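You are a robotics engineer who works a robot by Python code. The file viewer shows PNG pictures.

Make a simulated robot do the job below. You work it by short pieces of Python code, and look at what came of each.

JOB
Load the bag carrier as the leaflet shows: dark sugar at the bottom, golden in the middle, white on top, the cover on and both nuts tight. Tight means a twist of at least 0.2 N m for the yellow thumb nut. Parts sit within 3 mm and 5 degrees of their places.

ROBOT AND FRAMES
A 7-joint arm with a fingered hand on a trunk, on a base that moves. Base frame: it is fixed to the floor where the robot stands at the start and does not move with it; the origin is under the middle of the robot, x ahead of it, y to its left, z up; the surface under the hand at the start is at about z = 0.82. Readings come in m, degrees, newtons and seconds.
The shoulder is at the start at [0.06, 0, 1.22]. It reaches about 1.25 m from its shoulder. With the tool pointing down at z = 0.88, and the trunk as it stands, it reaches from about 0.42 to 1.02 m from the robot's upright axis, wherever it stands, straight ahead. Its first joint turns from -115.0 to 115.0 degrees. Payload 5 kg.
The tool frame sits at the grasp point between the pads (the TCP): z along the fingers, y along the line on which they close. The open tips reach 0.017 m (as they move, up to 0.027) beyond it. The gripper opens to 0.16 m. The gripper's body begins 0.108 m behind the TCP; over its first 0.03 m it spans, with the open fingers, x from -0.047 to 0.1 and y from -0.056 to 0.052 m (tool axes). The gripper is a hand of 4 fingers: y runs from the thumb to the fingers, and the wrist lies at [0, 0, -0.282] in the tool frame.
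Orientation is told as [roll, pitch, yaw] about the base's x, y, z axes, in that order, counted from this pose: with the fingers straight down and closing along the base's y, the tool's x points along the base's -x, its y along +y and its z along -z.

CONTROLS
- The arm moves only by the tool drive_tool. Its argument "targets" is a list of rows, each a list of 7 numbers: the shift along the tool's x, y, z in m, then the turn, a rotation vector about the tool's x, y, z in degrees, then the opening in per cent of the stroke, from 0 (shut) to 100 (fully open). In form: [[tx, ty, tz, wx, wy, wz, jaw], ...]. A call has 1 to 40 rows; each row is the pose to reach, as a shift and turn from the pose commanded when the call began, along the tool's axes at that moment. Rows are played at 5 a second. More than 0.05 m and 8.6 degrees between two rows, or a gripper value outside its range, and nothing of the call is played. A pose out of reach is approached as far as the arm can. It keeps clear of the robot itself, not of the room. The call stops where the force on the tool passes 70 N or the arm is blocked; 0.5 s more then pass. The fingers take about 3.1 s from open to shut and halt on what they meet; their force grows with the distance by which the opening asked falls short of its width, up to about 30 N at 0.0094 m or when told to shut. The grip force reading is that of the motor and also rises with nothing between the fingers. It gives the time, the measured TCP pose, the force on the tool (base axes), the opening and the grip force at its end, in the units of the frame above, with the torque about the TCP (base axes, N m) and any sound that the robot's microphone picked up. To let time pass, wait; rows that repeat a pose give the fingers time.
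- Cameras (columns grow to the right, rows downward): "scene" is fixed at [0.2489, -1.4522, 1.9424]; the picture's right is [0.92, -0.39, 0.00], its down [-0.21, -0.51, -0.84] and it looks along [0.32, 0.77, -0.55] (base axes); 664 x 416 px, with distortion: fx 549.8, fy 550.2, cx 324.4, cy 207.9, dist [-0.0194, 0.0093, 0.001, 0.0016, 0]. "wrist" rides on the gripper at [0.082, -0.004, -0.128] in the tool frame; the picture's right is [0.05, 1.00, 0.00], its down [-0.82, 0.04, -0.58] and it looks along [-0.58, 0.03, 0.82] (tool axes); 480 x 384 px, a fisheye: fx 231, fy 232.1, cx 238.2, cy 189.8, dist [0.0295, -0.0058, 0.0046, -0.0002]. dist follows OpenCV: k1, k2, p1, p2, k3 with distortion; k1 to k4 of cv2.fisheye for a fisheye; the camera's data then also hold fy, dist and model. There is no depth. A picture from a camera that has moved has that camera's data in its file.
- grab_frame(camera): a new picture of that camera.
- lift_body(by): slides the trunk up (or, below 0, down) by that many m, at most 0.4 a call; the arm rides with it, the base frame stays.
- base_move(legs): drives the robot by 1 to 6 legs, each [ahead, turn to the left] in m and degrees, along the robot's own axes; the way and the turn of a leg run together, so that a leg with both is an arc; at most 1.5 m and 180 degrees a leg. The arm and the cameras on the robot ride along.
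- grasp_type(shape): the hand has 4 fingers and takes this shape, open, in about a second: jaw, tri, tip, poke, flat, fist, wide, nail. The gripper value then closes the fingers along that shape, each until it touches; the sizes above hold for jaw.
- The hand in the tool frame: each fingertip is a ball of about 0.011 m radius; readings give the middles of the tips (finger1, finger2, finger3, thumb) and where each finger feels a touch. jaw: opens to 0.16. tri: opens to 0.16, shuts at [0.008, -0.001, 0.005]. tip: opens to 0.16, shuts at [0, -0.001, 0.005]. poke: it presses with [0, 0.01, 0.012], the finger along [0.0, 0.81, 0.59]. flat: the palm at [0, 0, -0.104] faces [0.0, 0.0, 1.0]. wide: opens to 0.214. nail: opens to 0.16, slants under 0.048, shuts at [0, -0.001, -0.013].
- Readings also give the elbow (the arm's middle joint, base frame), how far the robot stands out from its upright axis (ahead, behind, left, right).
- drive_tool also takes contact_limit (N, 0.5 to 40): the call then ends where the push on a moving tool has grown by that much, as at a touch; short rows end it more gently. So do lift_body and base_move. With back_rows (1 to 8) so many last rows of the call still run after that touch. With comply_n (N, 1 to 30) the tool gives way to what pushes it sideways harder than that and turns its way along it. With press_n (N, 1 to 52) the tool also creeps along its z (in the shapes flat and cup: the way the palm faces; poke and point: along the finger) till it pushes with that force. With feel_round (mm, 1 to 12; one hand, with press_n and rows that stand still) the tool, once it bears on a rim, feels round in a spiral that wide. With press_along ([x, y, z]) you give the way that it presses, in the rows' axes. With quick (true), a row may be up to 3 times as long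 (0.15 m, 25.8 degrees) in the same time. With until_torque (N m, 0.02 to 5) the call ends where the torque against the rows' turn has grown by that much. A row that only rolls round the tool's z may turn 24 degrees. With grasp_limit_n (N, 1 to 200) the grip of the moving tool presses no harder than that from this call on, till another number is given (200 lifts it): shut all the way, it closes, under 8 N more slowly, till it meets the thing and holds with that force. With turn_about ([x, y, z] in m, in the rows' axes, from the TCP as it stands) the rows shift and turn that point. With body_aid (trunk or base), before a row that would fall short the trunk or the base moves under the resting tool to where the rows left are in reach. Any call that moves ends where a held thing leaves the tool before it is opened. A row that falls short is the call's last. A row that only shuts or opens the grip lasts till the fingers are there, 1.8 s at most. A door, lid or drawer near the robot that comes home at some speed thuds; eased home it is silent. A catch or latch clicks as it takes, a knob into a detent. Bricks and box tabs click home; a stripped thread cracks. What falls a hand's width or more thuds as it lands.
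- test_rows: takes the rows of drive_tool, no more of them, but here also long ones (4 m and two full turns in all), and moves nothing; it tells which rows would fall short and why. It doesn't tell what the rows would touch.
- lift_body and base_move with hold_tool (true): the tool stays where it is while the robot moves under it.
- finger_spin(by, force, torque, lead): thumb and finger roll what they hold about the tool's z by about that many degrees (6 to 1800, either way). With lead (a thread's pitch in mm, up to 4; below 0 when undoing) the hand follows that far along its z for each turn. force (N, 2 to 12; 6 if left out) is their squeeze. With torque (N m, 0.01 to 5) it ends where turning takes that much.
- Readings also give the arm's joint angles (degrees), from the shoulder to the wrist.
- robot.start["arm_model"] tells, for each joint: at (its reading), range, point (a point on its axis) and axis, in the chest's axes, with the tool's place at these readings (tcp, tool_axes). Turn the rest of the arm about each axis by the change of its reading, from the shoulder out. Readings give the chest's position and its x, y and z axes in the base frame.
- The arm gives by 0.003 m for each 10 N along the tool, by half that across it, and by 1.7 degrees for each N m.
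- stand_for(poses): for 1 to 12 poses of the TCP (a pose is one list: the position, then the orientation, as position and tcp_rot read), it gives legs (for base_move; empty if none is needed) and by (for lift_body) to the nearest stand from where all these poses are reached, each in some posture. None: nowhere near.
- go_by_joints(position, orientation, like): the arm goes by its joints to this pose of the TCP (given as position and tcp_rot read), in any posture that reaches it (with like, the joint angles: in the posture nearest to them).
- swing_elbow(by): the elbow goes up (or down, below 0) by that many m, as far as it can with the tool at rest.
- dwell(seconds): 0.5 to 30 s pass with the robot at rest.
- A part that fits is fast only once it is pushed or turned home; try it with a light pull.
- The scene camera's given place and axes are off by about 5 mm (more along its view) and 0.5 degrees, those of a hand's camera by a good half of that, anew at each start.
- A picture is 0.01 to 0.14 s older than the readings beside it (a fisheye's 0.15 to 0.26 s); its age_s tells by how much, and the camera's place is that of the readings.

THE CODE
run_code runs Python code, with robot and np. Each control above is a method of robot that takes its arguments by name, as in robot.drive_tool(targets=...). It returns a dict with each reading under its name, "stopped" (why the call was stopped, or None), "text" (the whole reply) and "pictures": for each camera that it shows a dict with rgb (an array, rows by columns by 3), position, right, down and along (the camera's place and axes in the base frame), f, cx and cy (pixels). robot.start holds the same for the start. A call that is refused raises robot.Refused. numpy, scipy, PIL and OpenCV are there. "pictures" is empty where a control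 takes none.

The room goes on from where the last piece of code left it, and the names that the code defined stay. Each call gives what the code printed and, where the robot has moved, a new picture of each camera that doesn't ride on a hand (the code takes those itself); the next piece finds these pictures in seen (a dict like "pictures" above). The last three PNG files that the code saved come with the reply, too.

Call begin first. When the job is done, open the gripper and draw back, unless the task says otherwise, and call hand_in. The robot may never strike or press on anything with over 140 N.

Request:
begin()

```text
The code runs in /workdir/runs/start0.
time_s: 0.0
position: [0.6367, -0.0987, 1.1166]
tcp_rot: [0.1, 0.0, 0.1]
wrist_force: [0.1, 0.3, -0.6]
wrist_torque: [0.0, -0.02, -0.03]
grip_width: 0.1603
finger_force: 0.0
shape: jaw
fingertips: [[0.0305, 0.09, 0.007], [0.0002, 0.0902, 0.008], [-0.0303, 0.0905, 0.0069], [-0.0004, -0.0919, 0.0039]]
joint angles: [29.8, 21.8, 24.3, 111.7, -11.6, 48.9, -89.4]
elbow: [0.2599, -0.0935, 1.6667]
trunk travel left (down, up): [-0.575, 0.415]
robot x, y, heading: [-0.0005, 0.0024, -0.1]
stands out: [0.69, 0.31, 0.35, 0.35]
chest position: [0.0013, 0.0009, 1.2191]
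chest axes: [[1.0, 0.0, -0.0001], [0.0, 1.0, 0.0], [0.0001, 0.0, 1.0]]
at 0 s; pictures: scene
```

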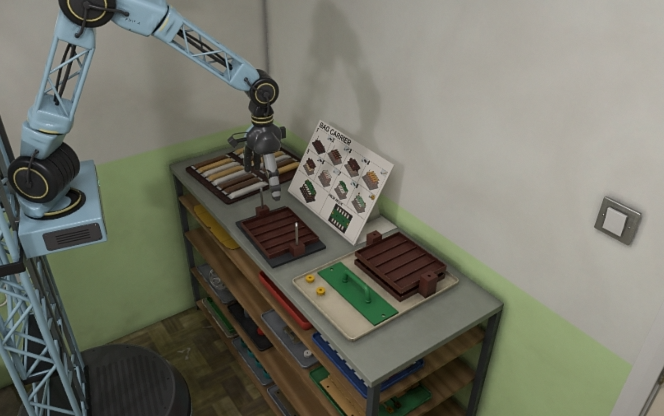

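```python
from PIL import Image
import cv2, json
print(robot.start.keys())
print(robot.start['arm_model'])
r=robot.grab_frame(camera='wrist')
print(r['text'])
p=r['pictures']['wrist']
print({k:v for k,v in p.items() if k!='rgb'})
Image.fromarray(p['rgb']).resize((960,768),Image.LANCZOS).save('w.png')
s=robot.start['pictures']['scene']
print({k:v for k,v in s.items() if k!='rgb'})
Image.fromarray(s['rgb'][100:360,150:510]).resize((1440,1040),Image.LANCZOS).save('s.png')
```

```text
dict_keys(['stopped', 'text', 'time_s', 'position', 'tcp_rot', 'wrist_force', 'wrist_torque', 'grip_width', 'finger_force', 'shape', 'fingertips', 'joint angles', 'elbow', 'trunk travel left (down, up)', 'robot x, y, heading', 'stands out', 'chest position', 'chest axes', 'pictures', 'arm_model'])
{'at': [29.84, 21.75, 24.3, 111.65, -11.59, 48.95, -89.42], 'range': [[-112.0, 112.0], [-18.0, 155.0], [-147.0, 147.0], [2.0, 147.0], [-164.0, 164.0], [-115.0, 115.0], [-172.0, 172.0]], 'point': [[0.0599, 0.0, -0.0999], [0.0599, 0.0, 0.0001], [0.108, -0.0276, 0.1392], [0.2609, -0.0949, 0.4492], [0.4, -0.1021, 0.3842], [0.6363, -0.0995, 0.1785], [0.6363, -0.0994, 0.1085]], 'axis': [[0.0001, 0.0, -1.0], [0.4977, 0.8674, 0.0], [0.3214, -0.1844, 0.9288], [0.122, 0.9807, 0.1525], [0.7542, 0.0083, -0.6566], [-0.0102, 0.9999, 0.001], [0.0002, 0.001, -1.0]], 'slides': [False, False, False, False, False, False, False], 'tcp': [0.6364, -0.0992, -0.1032], 'tool_axes': [[-1.0, -0.0001, -0.0002], [-0.0001, 1.0, 0.001], [0.0002, 0.001, -1.0]]}
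taken
{'position': array([ 0.5555, -0.103 ,  1.2431]), 'right': array([-5.140e-02,  9.987e-01, -7.000e-04]), 'down': array([0.8148, 0.0424, 0.5781]), 'along': array([ 0.5774,  0.0292, -0.816 ]), 'f': 231.0, 'cx': 238.2, 'cy': 189.8, 'fy': 232.1, 'dist': array([ 0.0295, -0.0058,  0.0046, -0.0002]), 'model': 'fisheye', 'age_s': 0.206}
{'position': array([ 0.2489, -1.4522,  1.9424]), 'right': array([ 0.9217, -0.3879,  0.    ]), 'down': array([-0.2132, -0.5066, -0.8354]), 'along': array([ 0.3241,  0.77  , -0.5496]), 'f': 549.8, 'cx': 324.4, 'cy': 207.9, 'fy': 550.2, 'dist': array([-0.0194,  0.0093,  0.001 ,  0.0016,  0.    ]), 'model': 'radial', 'age_s': 0.041}
at 0 s; pictures: w.png, s.png
```

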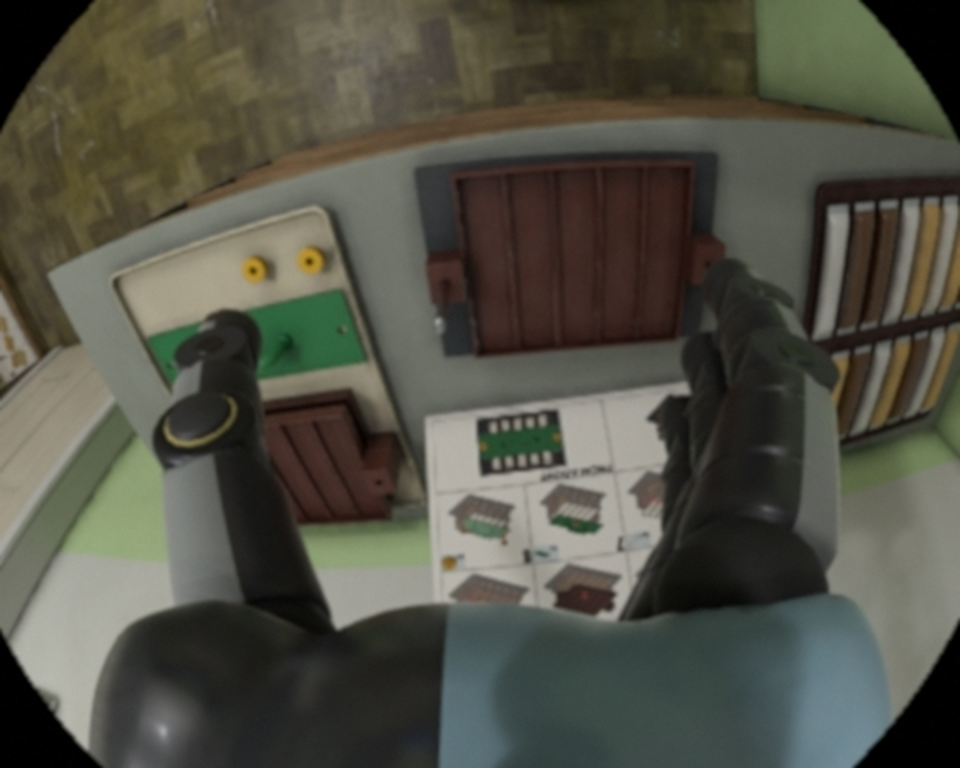

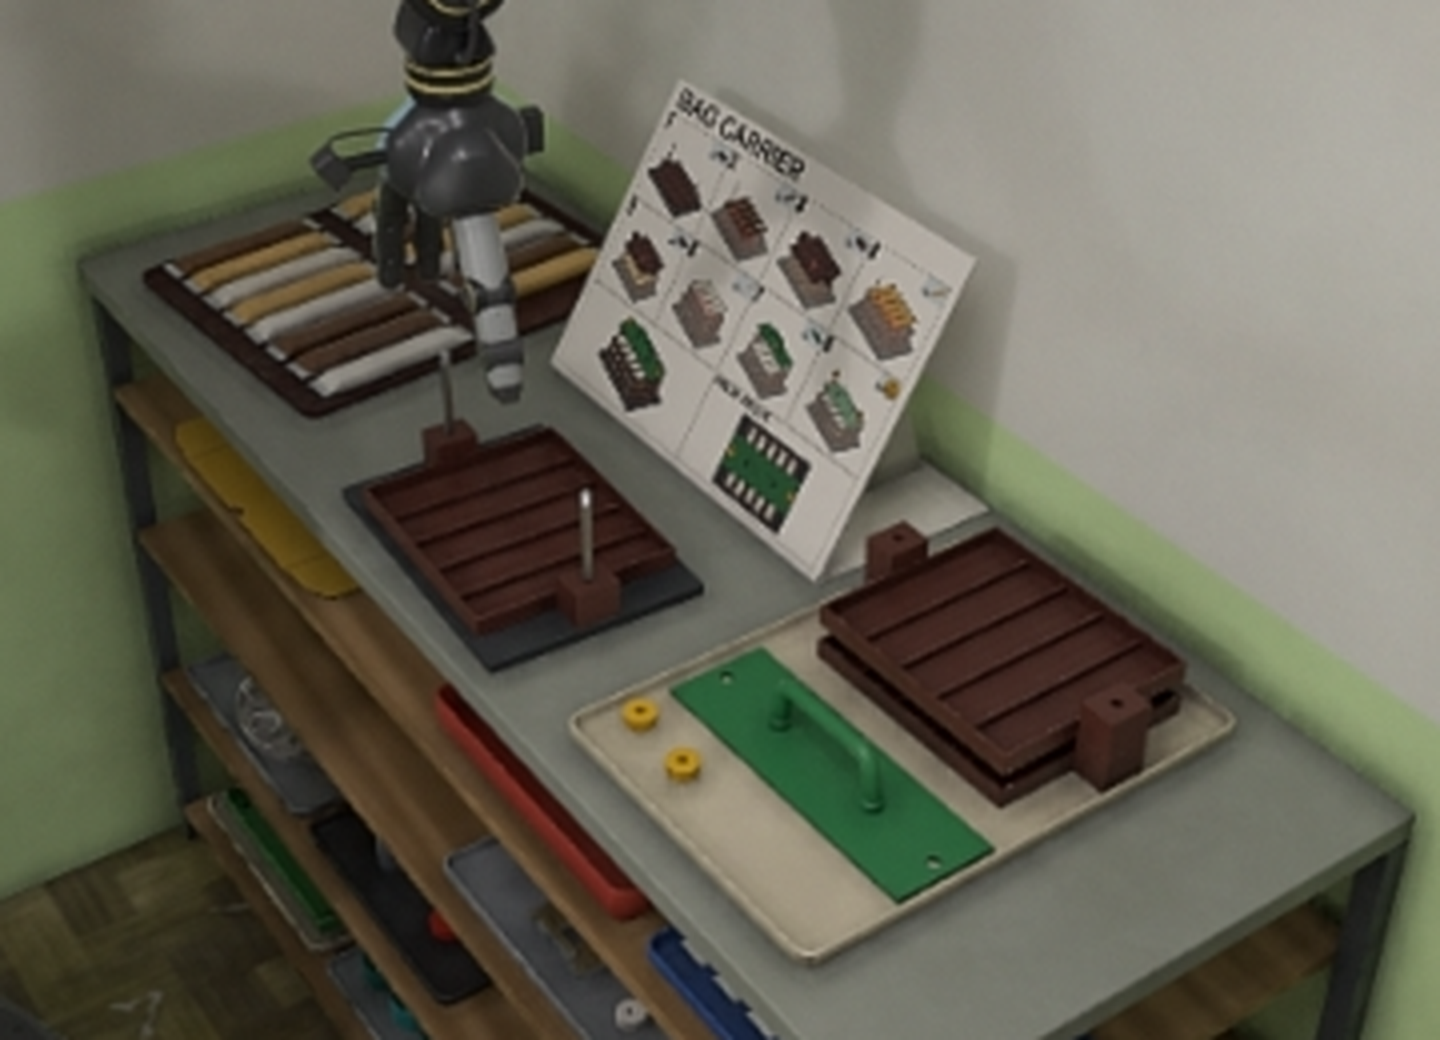

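```python
from scipy.spatial.transform import Rotation as Rot
import time
np.set_printoptions(precision=4,suppress=True,linewidth=160)
R0=np.diag([-1.,1,-1])
def rpy2R(rpy): return Rot.from_euler('xyz',rpy,degrees=True).as_matrix()@R0
def R2rpy(R): return Rot.from_matrix(R@R0.T).as_euler('xyz',degrees=True)
def rays(p,uv):
    uv=np.array(uv,float).reshape(-1,1,2)
    K=np.array([[p['f'],0,p['cx']],[0,p['fy'],p['cy']],[0,0,1]])
    if p['model']=='fisheye':
        x=(uv[:,0,0]-p['cx'])/p['f'];y=(uv[:,0,1]-p['cy'])/p['fy']
        rd=np.hypot(x,y)+1e-12;th=rd.copy();k=p['dist']
        for i in range(20): th=rd/(1+k[0]*th**2+k[1]*th**4+k[2]*th**6+k[3]*th**8)
        d=np.stack([np.sin(th)*x/rd,np.sin(th)*y/rd,np.cos(th)],1)
    else:
        n=cv2.undistortPoints(uv,K,np.array(p['dist'])).reshape(-1,2)
        d=np.c_[n,np.ones(len(n))]
    M=np.stack([p['right'],p['down'],p['along']],1)
    d=d@M.T
    return d/np.linalg.norm(d,axis=1,keepdims=True)
def proj(p,P):
    P=np.array(P,float).reshape(-1,3)
    M=np.stack([p['right'],p['down'],p['along']],1)
    c=(P-p['position'])@M
    k=p['dist']
    if p['model']=='fisheye':
        r=np.hypot(c[:,0],c[:,1])+1e-12;th=np.arctan2(r,c[:,2])
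        td=th*(1+k[0]*th**2+k[1]*th**4+k[2]*th**6+k[3]*th**8)
        return np.stack([p['cx']+p['f']*td*c[:,0]/r,p['cy']+p['fy']*td*c[:,1]/r],1)
    x=c[:,0]/c[:,2];y=c[:,1]/c[:,2];r2=x*x+y*y
    g=1+k[0]*r2+k[1]*r2**2+k[4]*r2**3
    xd=x*g+2*k[2]*x*y+k[3]*(r2+2*x*x);yd=y*g+k[2]*(r2+2*y*y)+2*k[3]*x*y
    return np.stack([p['cx']+p['f']*xd,p['cy']+p['fy']*yd],1)
def onz(p,uv,z):
    d=rays(p,uv);t=(z-p['position'][2])/d[:,2]
    return p['position']+d*t[:,None]
def tri(obs):
    A=np.zeros((3,3));b=np.zeros(3)
    for p,uv in obs:
        d=rays(p,uv)[0];M=np.eye(3)-np.outer(d,d);A+=M;b+=M@p['position']
    X=np.linalg.solve(A,b)
    return X,[ (proj(p,X)[0]-uv).round(1) for p,uv in obs]
def ortho(p,xr,yr,z,res=0.0005,grid=None):
    # top view: picture up = +x, picture left = +y
    xs=np.arange(xr[1],xr[0],-res);ys=np.arange(yr[1],yr[0],-res)
    X,Y=np.meshgrid(xs,ys,indexing='ij')
    uv=proj(p,np.stack([X.ravel(),Y.ravel(),np.full(X.size,z)],1)).astype(np.float32)
    im=cv2.remap(p['rgb'],uv[:,0].reshape(X.shape),uv[:,1].reshape(X.shape),cv2.INTER_CUBIC)
    if grid:
        im=im.copy()
        for x in np.arange(np.ceil(xr[0]/grid)*grid,xr[1],grid):
            r=int(round((xr[1]-x)/res));cv2.line(im,(0,r),(12,r),(0,255,255),1);cv2.putText(im,'%.2f'%x,(14,r+4),0,0.4,(0,255,255),1)
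        for y in np.arange(np.ceil(yr[0]/grid)*grid,yr[1],grid):
            c=int(round((yr[1]-y)/res));cv2.line(im,(c,0),(c,12),(0,255,255),1);cv2.putText(im,'%.2f'%y,(c-15,24),0,0.4,(0,255,255),1)
    return im
def save(im,name,scale=1):
    I=Image.fromarray(im)
    if scale!=1: I=I.resize((int(I.width*scale),int(I.height*scale)),Image.LANCZOS)
    I.save(name)
w0=p;s0=s
def S(u,v): return (150+(u+.5)/4-.5,100+(v+.5)/4-.5)
def W2(u,v): return ((u+.5)/2-.5,(v+.5)/2-.5)
for n,a,b in [('nut1',S(640,711),W2(311,260)),('nut2',S(683,760),W2(254,269)),('rodtop R',S(586,492),W2(438,324)),('leaf BR',S(815,581),W2(426,417)),('plate c1',S(492,670),W2(416,168)),('plate c2',S(703,590),W2(444,356)),('plate c3',S(344,492),W2(717,154)),('cover hole',S(726,678),W2(342,329))]:
    print(n,tri([(s0,a),(w0,b)]))
save(ortho(w0,(0.4,1.0),(-0.7,0.5),0.83,0.001,0.05),'o.png')
save(ortho(s0,(0.4,1.0),(-0.7,0.5),0.83,0.001,0.05),'o2.png')
```

```text
nut1 (array([ 0.7065, -0.2515,  0.845 ]), [array([ 0.4, -0.2]), array([ 0. , -0.6])])
nut2 (array([ 0.7158, -0.314 ,  0.8435]), [array([ 0.3, -0.2]), array([ 0. , -0.4])])
rodtop R (array([ 0.7112, -0.1222,  0.9615]), [array([-0.5,  0.4]), array([0. , 1.5])])
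leaf BR (array([ 0.9026, -0.1443,  0.8338]), [array([-0.3,  0.4]), array([0.1, 0.8])])
plate c1 (array([ 0.6215, -0.1519,  0.8367]), [array([ 0.7, -0.2]), array([ 0.2, -1.2])])
plate c2 (array([ 0.8118, -0.1242,  0.8394]), [array([ 0.2, -0.1]), array([ 0. , -0.3])])
plate c3 (array([0.5765, 0.1105, 0.8502]), [array([ 1.3, -0.1]), array([ 1.1, -2.1])])
cover hole (array([ 0.7863, -0.2307,  0.8355]), [array([ 0.2, -0.1]), array([ 0. , -0.3])])
at 0 s; pictures: o.png, o2.png
```

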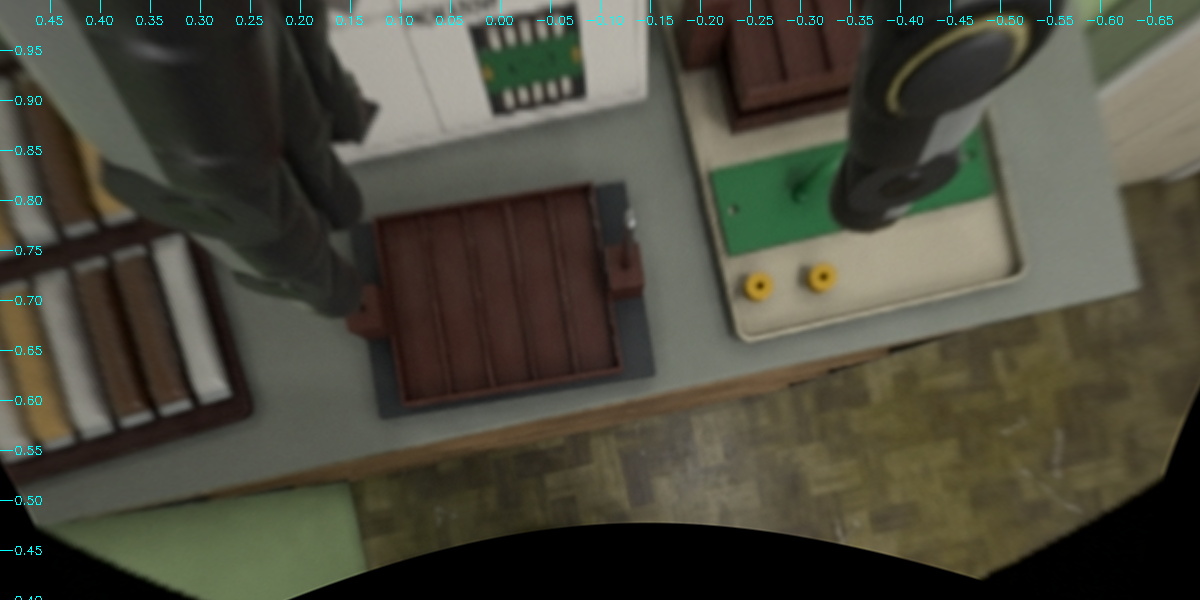

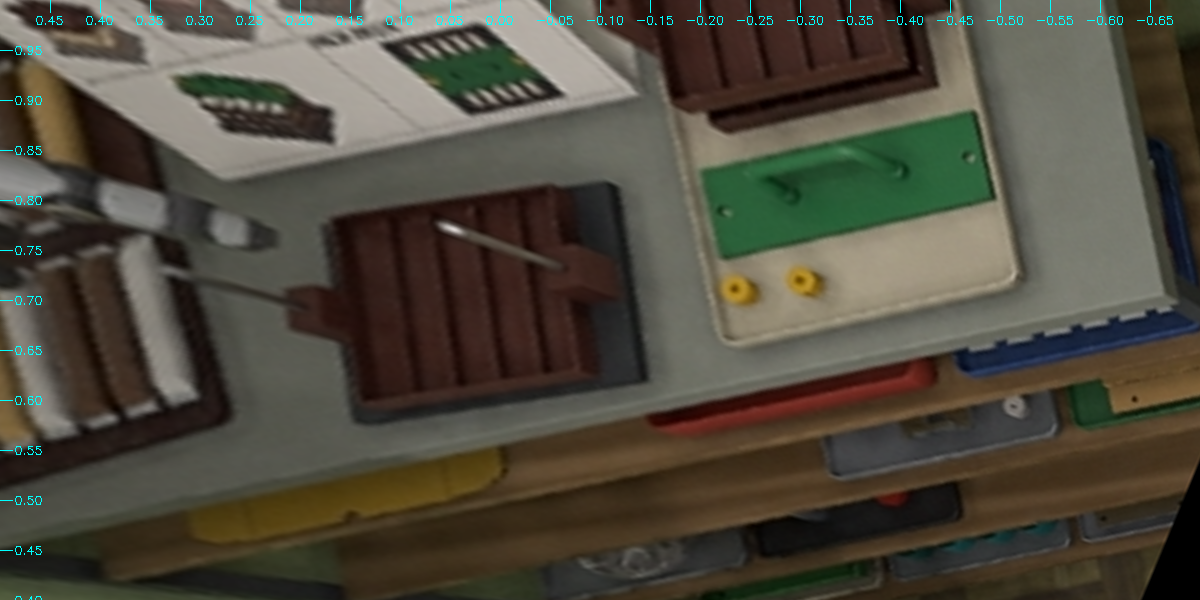

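```python
class St: pass
st=St()
st.P=np.array(robot.start['position']);st.R=rpy2R(robot.start['tcp_rot']);st.jaw=100;st.last=robot.start
def brief(r):
    ks=['time_s','position','tcp_rot','wrist_force','wrist_torque','grip_width','finger_force']
    print(' | '.join('%s %s'%(k,r.get(k)) for k in ks),'| stopped:',r['stopped'])
def sync(r):
    st.P=np.array(r['position']);st.R=rpy2R(r['tcp_rot']);st.last=r
def mkrows(way,step=0.03,astep=7.5):
    rows=[];P0=st.P.copy();Ra=st.R.copy();Pp=P0;Rp=Ra;jp=st.jaw
    for w in way:
        P,R,j=w[:3]
        P=Pp if P is None else np.array(P,float);R=Rp if R is None else R;j=jp if j is None else j
        rv=Rot.from_matrix(Rp.T@R).as_rotvec()
        sp=w[3] if len(w)>3 else step
        n=max(1,int(np.ceil(np.linalg.norm(P-Pp)/sp-1e-6)),int(np.ceil(np.degrees(np.linalg.norm(rv))/astep-1e-6)))
        for i in range(1,n+1):
            t=i/n;Pi=Pp+(P-Pp)*t;Ri=Rp@Rot.from_rotvec(rv*t).as_matrix()
            rows.append(list(Ra.T@(Pi-P0))+list(np.degrees(Rot.from_matrix(Ra.T@Ri).as_rotvec()))+[float(j)])
        Pp,Rp,jp=P,R,j
    return [[float(x) for x in r] for r in rows],Pp,Rp,jp
def path(way,step=0.03,astep=7.5,v=1,**kw):
    rows,P,R,j=mkrows(way,step,astep)
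    r=robot.drive_tool(targets=rows,**kw)
    st.jaw=j;st.last=r
    if r['stopped'] or 'press_n' in kw or 'comply_n' in kw or np.linalg.norm(np.array(r['position'])-P)>0.004: sync(r)
    else: st.P,st.R=P,R
    if v==1: brief(r)
    if v==2: print(r['text'])
    return r
def go(P=None,R=None,jaw=None,**kw): return path([(P,R,jaw)],**kw)
def pic(name=None,scale=2):
    p=robot.grab_frame(camera='wrist')['pictures']['wrist']
    if name: save(np.ascontiguousarray(p['rgb'][::-1,::-1]),name,scale)
    return p
def persp(p,target,fov=60,size=(1000,800),up=(0,0,1)):
    a=np.array(target,float)-p['position'];a/=np.linalg.norm(a)
    rt=np.cross(a,up);rt/=np.linalg.norm(rt);dn=np.cross(a,rt)
    f=size[0]/2/np.tan(np.radians(fov/2))
    U,V=np.meshgrid(np.arange(size[0])-size[0]/2,np.arange(size[1])-size[1]/2)
    D=a+U.ravel()[:,None]/f*rt+V.ravel()[:,None]/f*dn
    uv=proj(p,p['position']+D).astype(np.float32)
    return cv2.remap(p['rgb'],uv[:,0].reshape(U.shape),uv[:,1].reshape(U.shape),cv2.INTER_CUBIC)
R=rpy2R([0,-30,12])
print(R)
rows,_,_,_=mkrows([([0.78,0.04,1.10],R,100)])
print(robot.test_rows(targets=rows)['text'])
r=go([0.78,0.04,1.10],R,v=2)
p1=pic('w.png')
save(persp(p1,[0.93,0.075,0.96],90,(1200,900)),'l.png')
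```

```text
[[-0.8471 -0.2079  0.4891]
 [-0.1801  0.9781  0.104 ]
 [-0.5     0.     -0.866 ]]
every row is in reach
fingertips at the last pose, as now bent (base frame): [[0.739, 0.123, 1.079], [0.765, 0.128, 1.094], [0.79, 0.133, 1.109], [0.801, -0.05, 1.097]]
time_s: 1.9
position: [0.7806, 0.0371, 1.0992]
tcp_rot: [0.0, -29.6, 11.7]
wrist_force: [-0.2, -0.6, 0.1]
wrist_torque: [0.02, 0.03, 0.05]
grip_width: 0.1603
finger_force: 0.1
shape: jaw
fingertips: [[0.03, 0.0901, 0.0056], [-0.0004, 0.0898, 0.0059], [-0.0303, 0.0911, 0.0058], [-0.0004, -0.0919, 0.0039]]
joint angles: [18.5, 25.9, 23.6, 113.8, -19.0, 13.6, -84.0]
elbow: [0.3039, -0.0654, 1.6517]
joints allow a turn about the tool's z of: [330.0, -130.0]
trunk travel left (down, up): [-0.575, 0.415]
robot x, y, heading: [-0.0005, 0.0024, -0.1]
stands out: [0.819, 0.31, 0.35, 0.35]
chest position: [0.001, 0.0005, 1.2191]
chest axes: [[1.0, -0.0001, 0.0002], [0.0001, 1.0, 0.0004], [-0.0002, -0.0004, 1.0]]
at 2 s; pictures: scene, w.png, l.png
```

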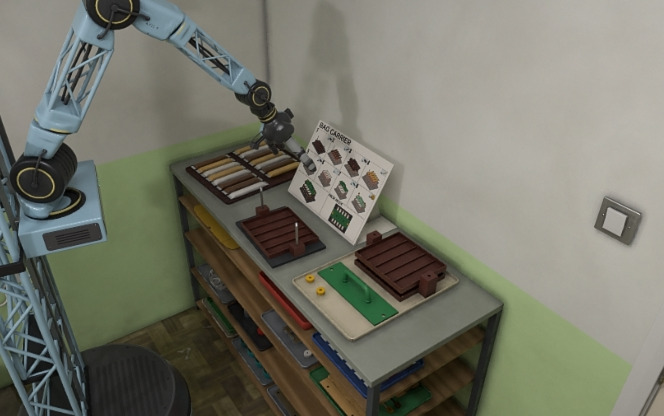

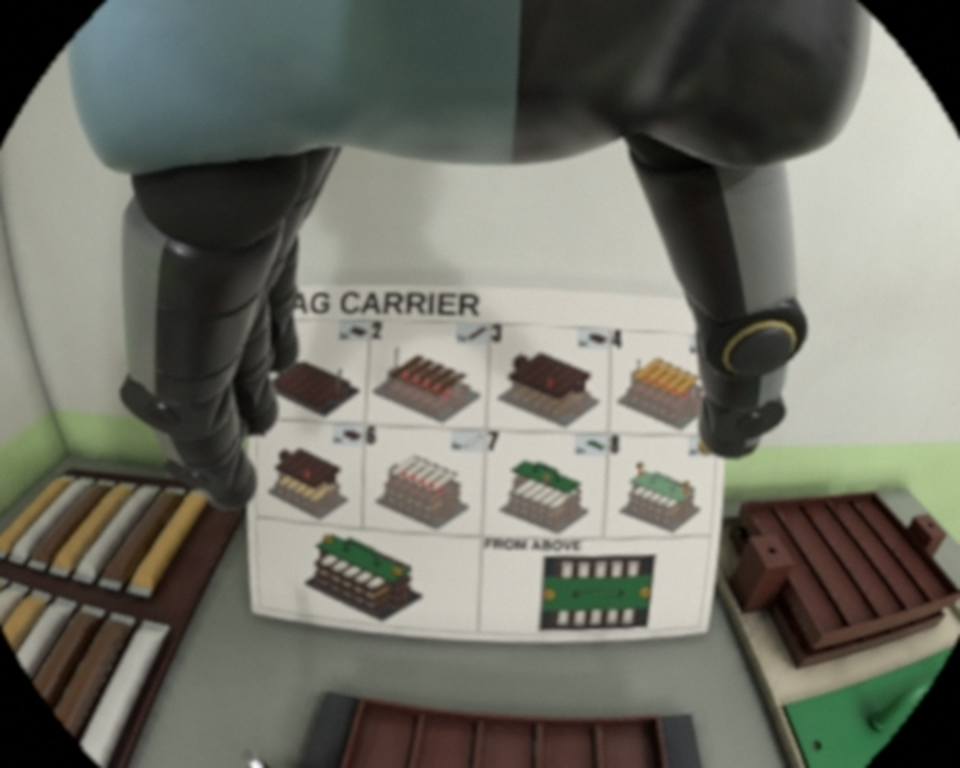

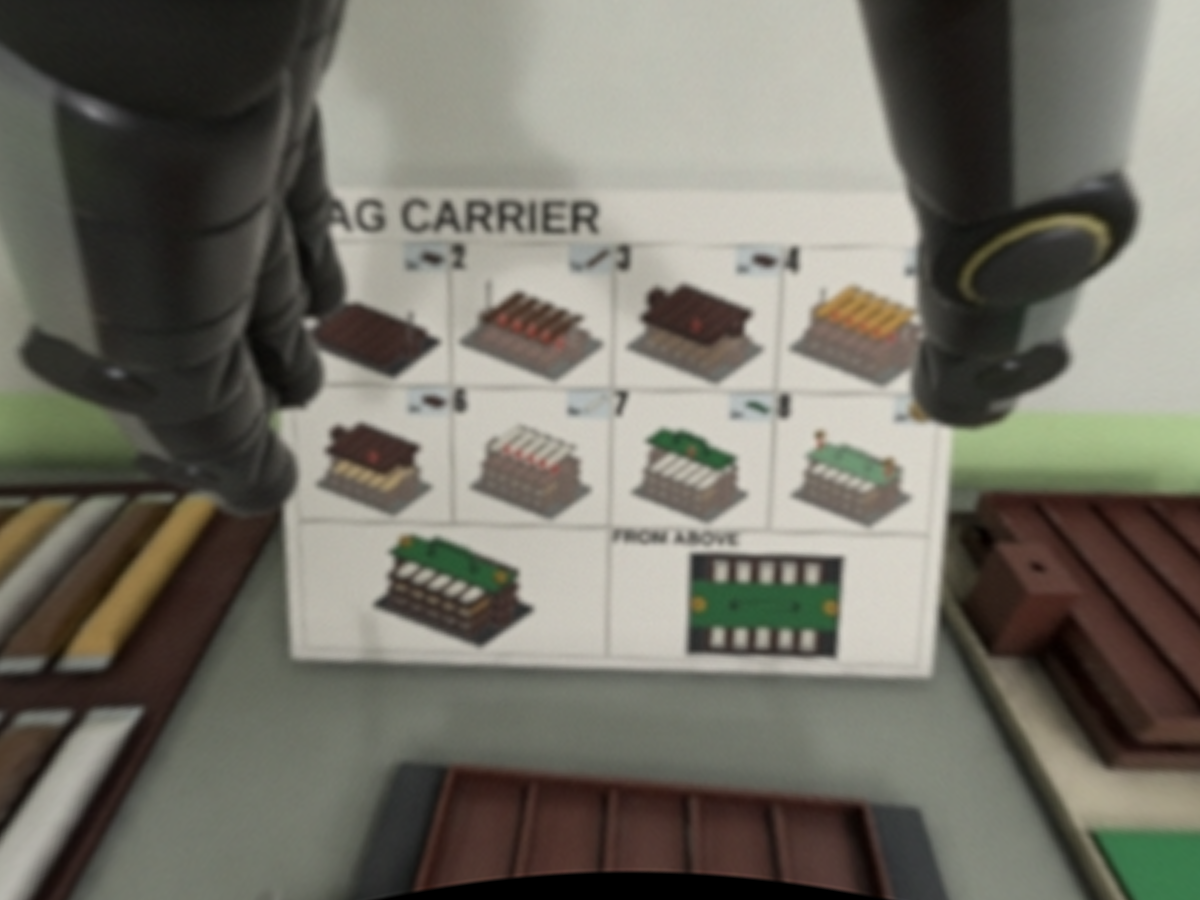

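```python
def WR(u,v,sc=2): return (479-((u+.5)/sc-.5),383-((v+.5)/sc-.5))
BL,e=tri([(s0,S(552,361)),(p1,WR(252,612))]);print(BL,e)
BR,e=tri([(s0,S(815,581)),(p1,WR(709,632)),(w0,W2(426,417))]);print(BR,e)
X,e=tri([(s0,S(803,170)),(p1,WR(479,308))]);print(X,e)
n=np.cross(BR-BL,X-BL);n/=np.linalg.norm(n);print(n)
def onplane(p,uv,P0,n):
    d=rays(p,uv);t=((P0-p['position'])@n)/(d@n);return p['position']+d*t[:,None]
print(onplane(s0,[S(682,80),S(976,260)],BL,n))
```

```text
[0.8105 0.2341 0.86  ] [array([ 0.6, -0.5]), array([ 0.6, -1.6])]
[ 0.9054 -0.1438  0.8352] [array([ 0.4, -0.2]), array([ 0.1, -3.5]), array([0.3, 2.1])]
[0.9983 0.0954 1.0782] [array([0.1, 1.9]), array([1.5, 3.8])]
[-0.8058 -0.2379  0.5422]
[[ 0.9599  0.2779  1.1012]
 [ 1.06   -0.1013  1.0835]]
at 2 s; pictures: none, as the robot has not moved
```

```python
n=np.array([-0.82,-0.19,0.54]);n/=np.linalg.norm(n);C=np.array([0.935,0.065,0.96])
lx=np.cross([0,0,1],n);lx/=np.linalg.norm(lx);ly=np.cross(n,lx);print(lx,ly)
R=rpy2R([0,-25,12])
ims=[];leafpics=[]
def rect(p,c,w,h,res):
    U,V=np.meshgrid(np.arange(-w/2,w/2,res),np.arange(-h/2,h/2,res))
    uv=proj(p,c+U.ravel()[:,None]*lx-V.ravel()[:,None]*ly).astype(np.float32)
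    return cv2.remap(p['rgb'],uv[:,0].reshape(U.shape),uv[:,1].reshape(U.shape),cv2.INTER_CUBIC)
def sharp(im,s=4,a=1.2):
    f=im.astype(np.float32);return np.clip(f+a*(f-cv2.GaussianBlur(f,(0,0),s)),0,255).astype(np.uint8)
for i,(a,b) in enumerate([(-0.09,0.04),(0.10,0.04),(0.02,-0.03)]):
    c=C+a*lx+b*ly
    go(c+n*0.095,R,contact_limit=None) if False else go(c+n*0.095,R)
    robot.dwell(seconds=0.5)
    p=pic();leafpics.append(p)
    save(sharp(rect(p,c-ly*(0.05 if i==2 else 0),0.3,0.22,0.00025),6),'l%d.png'%i)
```

```text
[ 0.2257 -0.9742  0.    ] [0.526  0.1219 0.8417]
time_s 3.5 | position [0.8574, 0.1392, 1.0431] | tcp_rot [-0.1, -25.1, 11.9] | wrist_force [-0.5, 0.3, 0.7] | wrist_torque [0.01, 0.0, 0.01] | grip_width 0.1603 | finger_force 0.1 | stopped: None
time_s 5.9 | position [0.9015, -0.0474, 1.0436] | tcp_rot [0.0, -25.1, 12.0] | wrist_force [-0.5, -0.5, -0.2] | wrist_torque [-0.03, 0.01, 0.04] | grip_width 0.1603 | finger_force 0.1 | stopped: None
time_s 7.6 | position [0.8475, 0.0223, 0.9857] | tcp_rot [0.0, -25.2, 12.0] | wrist_force [-0.6, 0.5, -0.3] | wrist_torque [-0.01, 0.0, 0.01] | grip_width 0.1603 | finger_force 0.0 | stopped: None
at 8 s; pictures: scene, l0.png, l1.png, l2.png
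```

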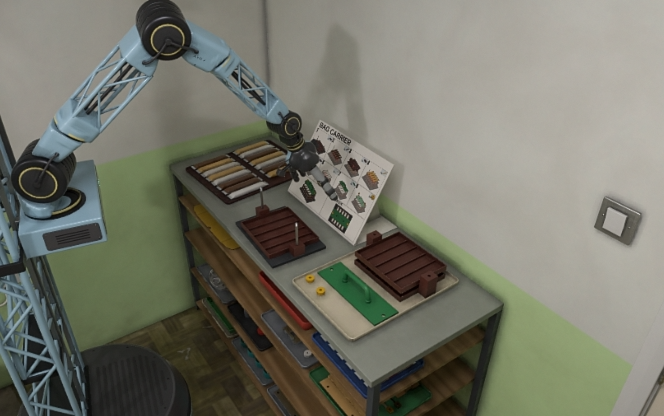

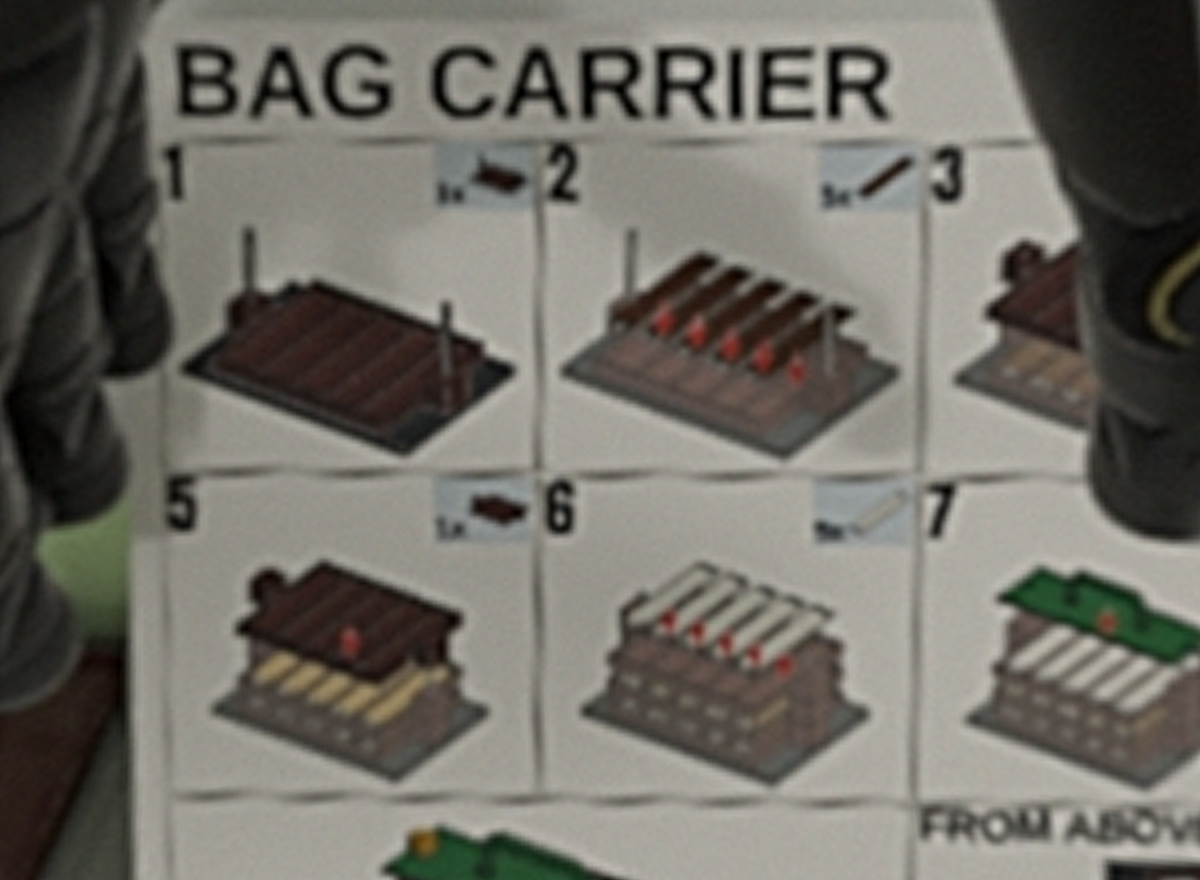

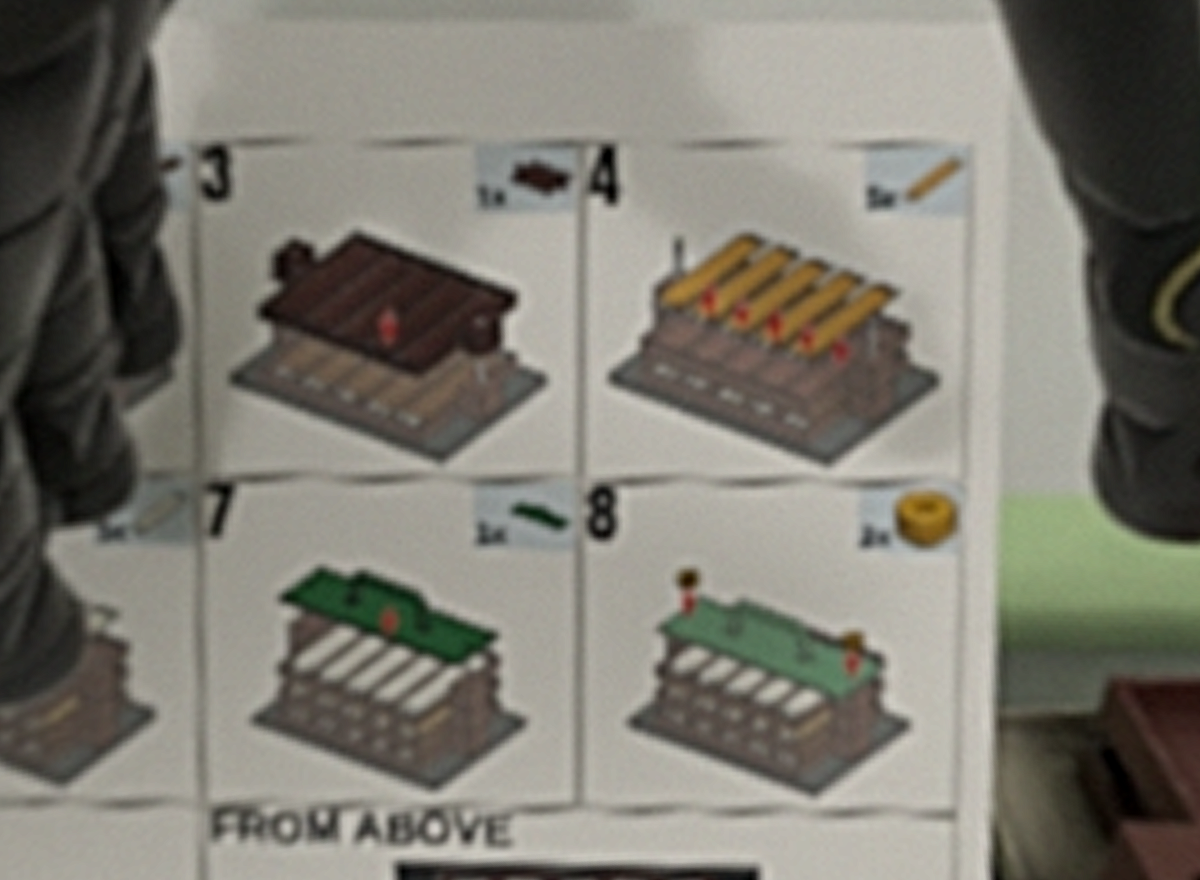

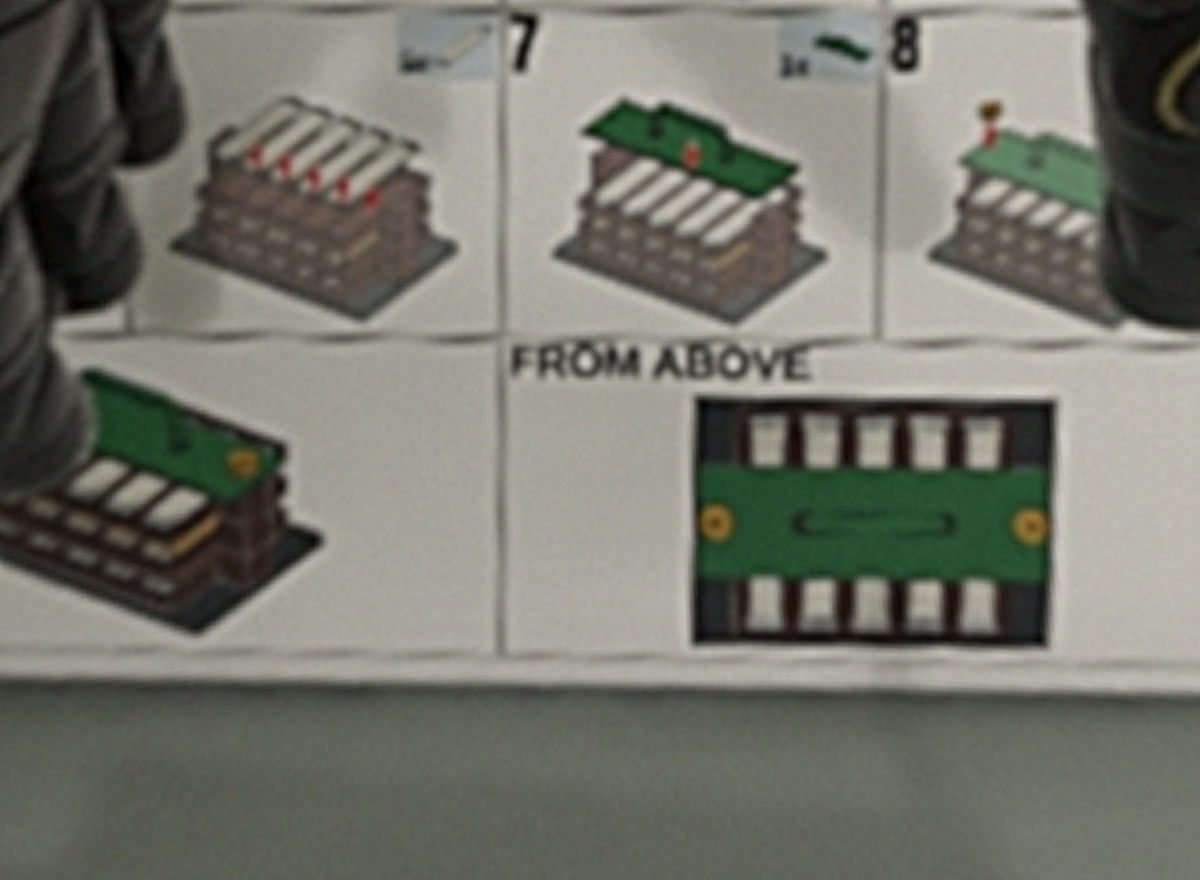

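```python
V={}
def look(name,P,rpy,**kw):
    go(P,rpy2R(rpy),v=0,**kw);r=robot.dwell(seconds=0.5);brief(r)
    p=pic();p['tcp']=np.array(r['position']);p['rot']=np.array(r['tcp_rot']);V[name]=p;return p
go([0.76,0.0,1.08],rpy2R([0,-10,12]))
look('c1',[0.66,-0.01,1.05],[0,10,12])
save(np.ascontiguousarray(V['c1']['rgb'][::-1,::-1]),'a.png',2)
look('b1',[0.60,0.38,1.05],[0,10,12])
save(np.ascontiguousarray(V['b1']['rgb'][::-1,::-1]),'b.png',2)
save(ortho(V['b1'],(0.45,1.0),(0.15,0.7),0.84,0.0005,0.05),'o.png')
```

```text
time_s 9.5 | position [0.7582, -0.0029, 1.08] | tcp_rot [0.0, -10.3, 11.8] | wrist_force [-0.6, -0.4, 0.1] | wrist_torque [0.01, -0.01, -0.01] | grip_width 0.1603 | finger_force 0.0 | stopped: None
time_s 11.2 | position [0.6594, -0.0091, 1.0485] | tcp_rot [-0.3, 9.9, 11.9] | wrist_force [-0.1, -0.5, 0.3] | wrist_torque [0.0, -0.01, 0.02] | grip_width 0.1603 | finger_force 0.1 | stopped: None
time_s 15.0 | position [0.6, 0.3788, 1.0496] | tcp_rot [-0.3, 9.9, 11.9] | wrist_force [0.1, -0.8, 0.3] | wrist_torque [0.02, -0.03, 0.01] | grip_width 0.1603 | finger_force 0.0 | stopped: None
at 15 s; pictures: scene, a.png, b.png, o.png
```

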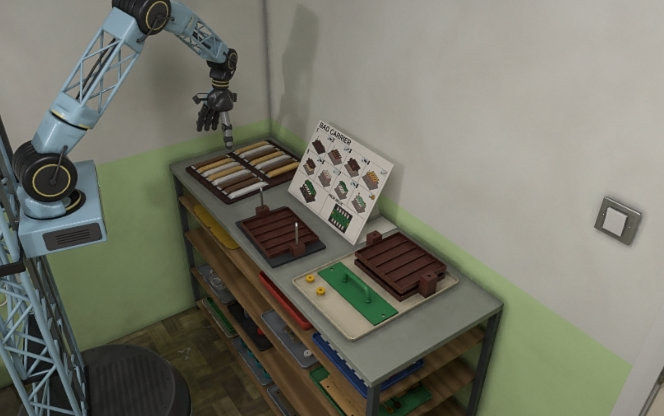

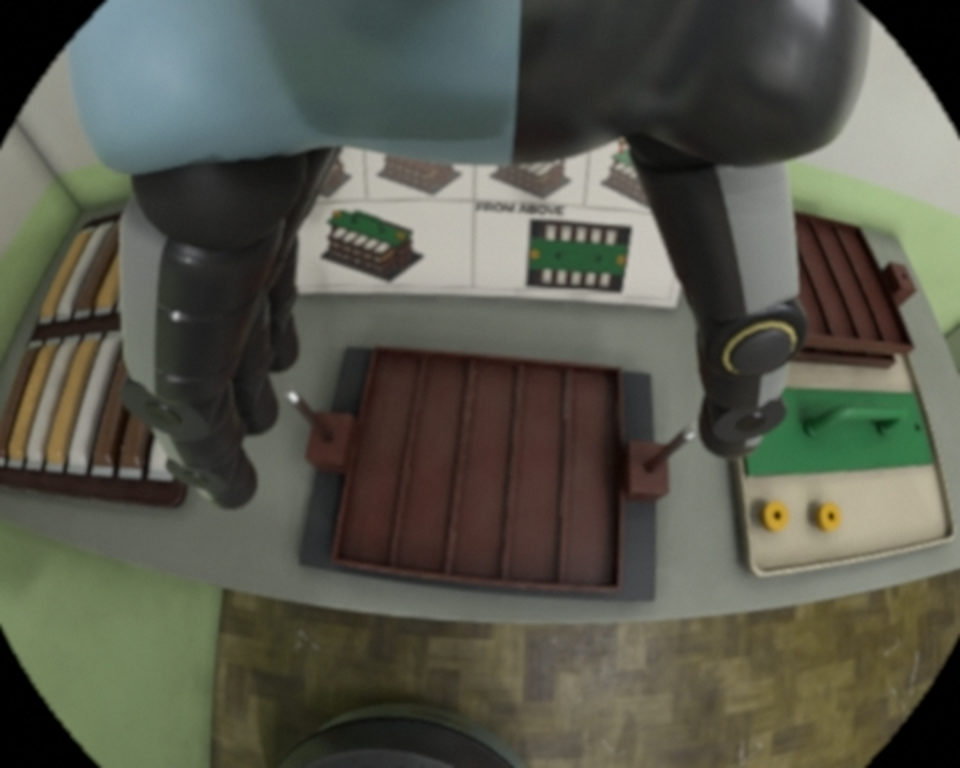

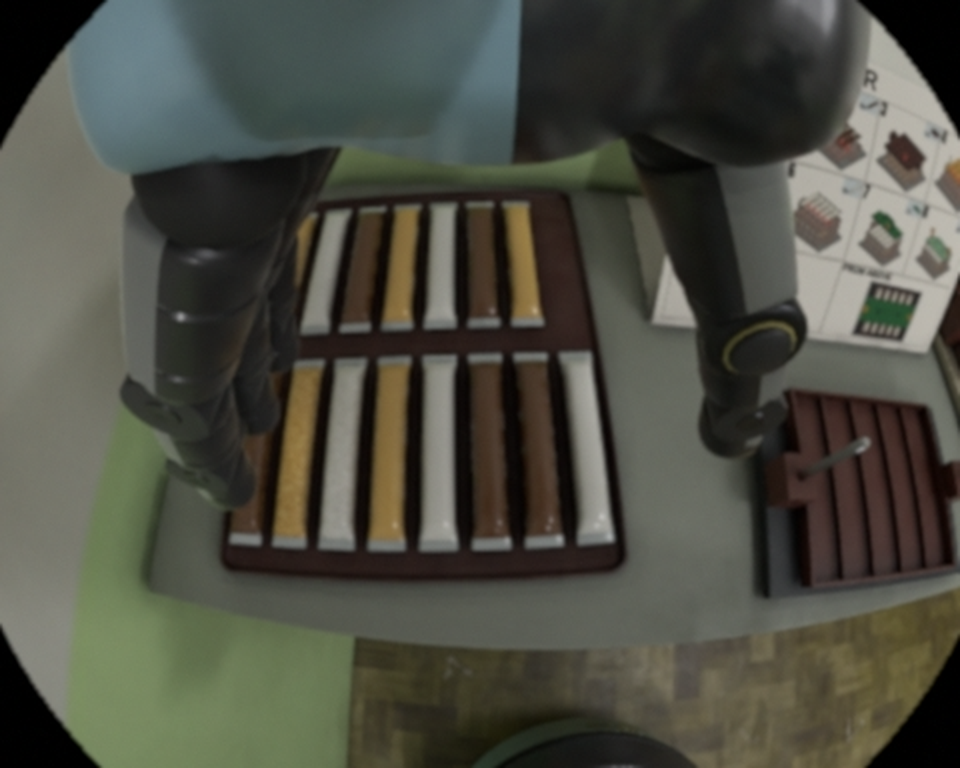

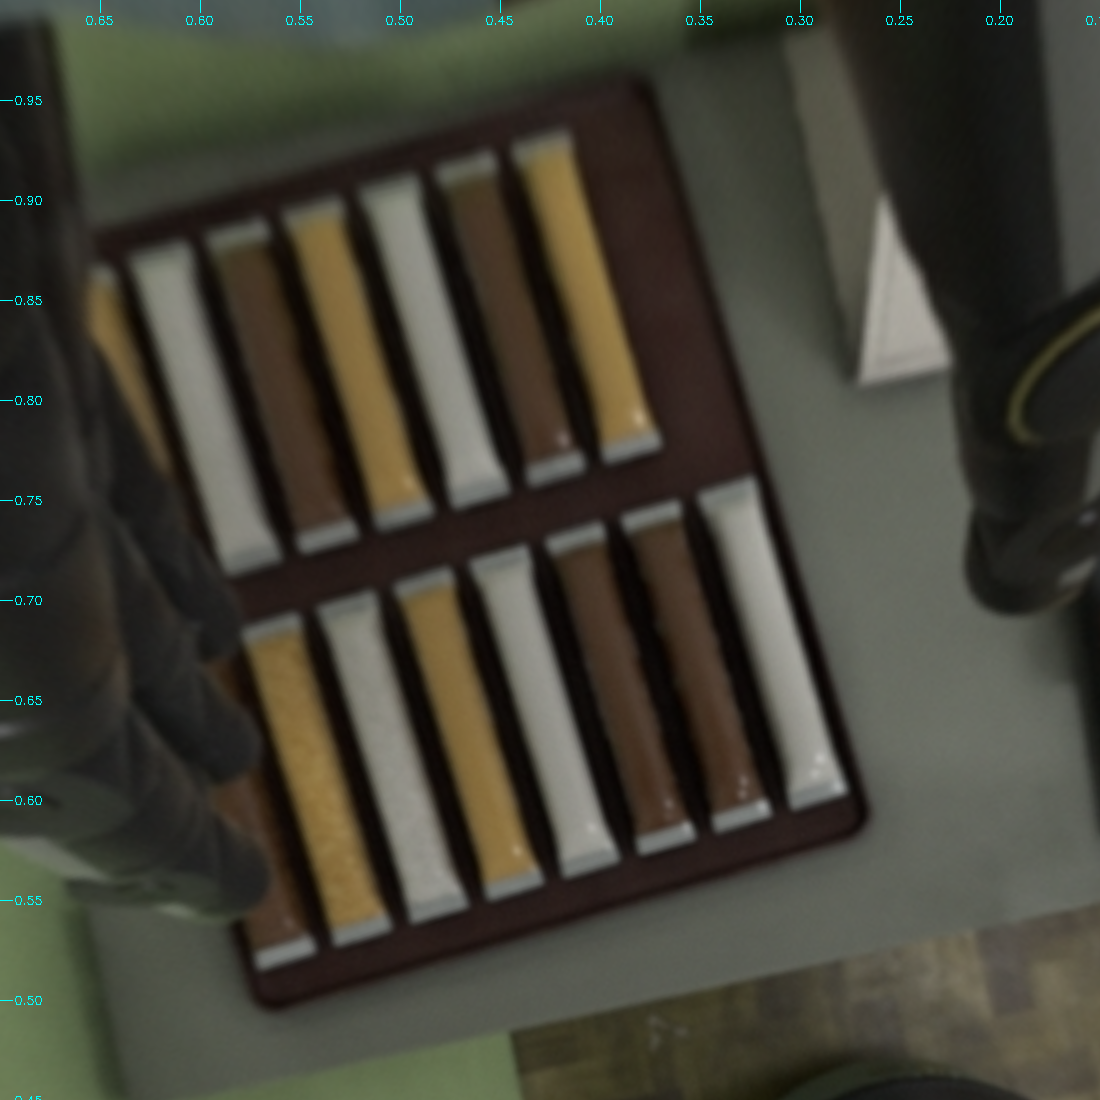

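```python
look('b2',[0.72,0.47,1.02],[0,15,16])
look('b3',[0.58,0.44,0.97],[0,10,16])
go([0.62,0.2,1.06],rpy2R([0,10,12]),v=0)
look('n1',[0.68,-0.30,1.04],[0,10,12])
look('n2',[0.72,-0.30,1.0],[0,10,70])
look('n3',[0.72,-0.28,1.02],[0,0,-40])
look('n4',[0.70,-0.33,1.0],[0,25,-80])
look('n5',[0.70,-0.31,0.94],[0,0,12])
look('t1',[0.90,-0.33,1.03],[0,10,12])
def mont(names,fn,cols=2,sc=1.5):
    ims=[np.ascontiguousarray(V[k]['rgb'][::-1,::-1]) for k in names]
    while len(ims)%cols: ims.append(ims[0]*0)
    save(np.vstack([np.hstack(ims[i:i+cols]) for i in range(0,len(ims),cols)]),fn,sc)
mont(['n1','n2','n3','n4'],'a.png');mont(['n5','t1','b2','b3'],'b.png')
```

```text
time_s 17.3 | position [0.7192, 0.4701, 1.02] | tcp_rot [0.0, 15.2, 15.8] | wrist_force [0.5, 0.5, 0.0] | wrist_torque [-0.01, 0.0, 0.0] | grip_width 0.1603 | finger_force 0.1 | stopped: None
time_s 19.4 | position [0.5797, 0.4398, 0.9681] | tcp_rot [0.0, 10.2, 15.9] | wrist_force [0.2, 0.0, -0.2] | wrist_torque [-0.01, -0.03, 0.01] | grip_width 0.1603 | finger_force 0.0 | stopped: None
time_s 26.0 | position [0.6774, -0.3006, 1.0398] | tcp_rot [0.1, 9.9, 12.2] | wrist_force [-0.5, -0.2, -1.1] | wrist_torque [-0.01, 0.03, 0.0] | grip_width 0.1603 | finger_force 0.1 | stopped: None
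time_s 28.5 | position [0.721, -0.301, 1.0004] | tcp_rot [0.0, 10.1, 69.8] | wrist_force [0.0, 0.8, -0.3] | wrist_torque [-0.01, -0.04, 0.0] | grip_width 0.1603 | finger_force 0.1 | stopped: None
time_s 32.4 | position [0.7201, -0.2812, 1.0199] | tcp_rot [0.2, -0.2, -40.1] | wrist_force [-0.9, 0.4, 0.0] | wrist_torque [0.03, -0.01, -0.02] | grip_width 0.1603 | finger_force 0.1 | stopped: None
time_s 34.7 | position [0.6991, -0.3307, 1.0019] | tcp_rot [0.1, 25.0, -80.0] | wrist_force [-0.3, 0.1, 1.0] | wrist_torque [0.02, -0.02, 0.0] | grip_width 0.1603 | finger_force 0.1 | stopped: None
time_s 38.2 | position [0.6997, -0.3115, 0.9386] | tcp_rot [-0.1, 0.4, 11.8] | wrist_force [1.1, -0.5, -0.4] | wrist_torque [0.02, 0.04, 0.02] | grip_width 0.1603 | finger_force 0.1 | stopped: None
time_s 40.8 | position [0.8977, -0.3329, 1.0304] | tcp_rot [-0.1, 10.1, 11.6] | wrist_force [-0.4, 0.1, 0.7] | wrist_torque [0.02, -0.03, 0.0] | grip_width 0.1603 | finger_force 0.1 | stopped: None
at 41 s; pictures: scene, a.png, b.png
```

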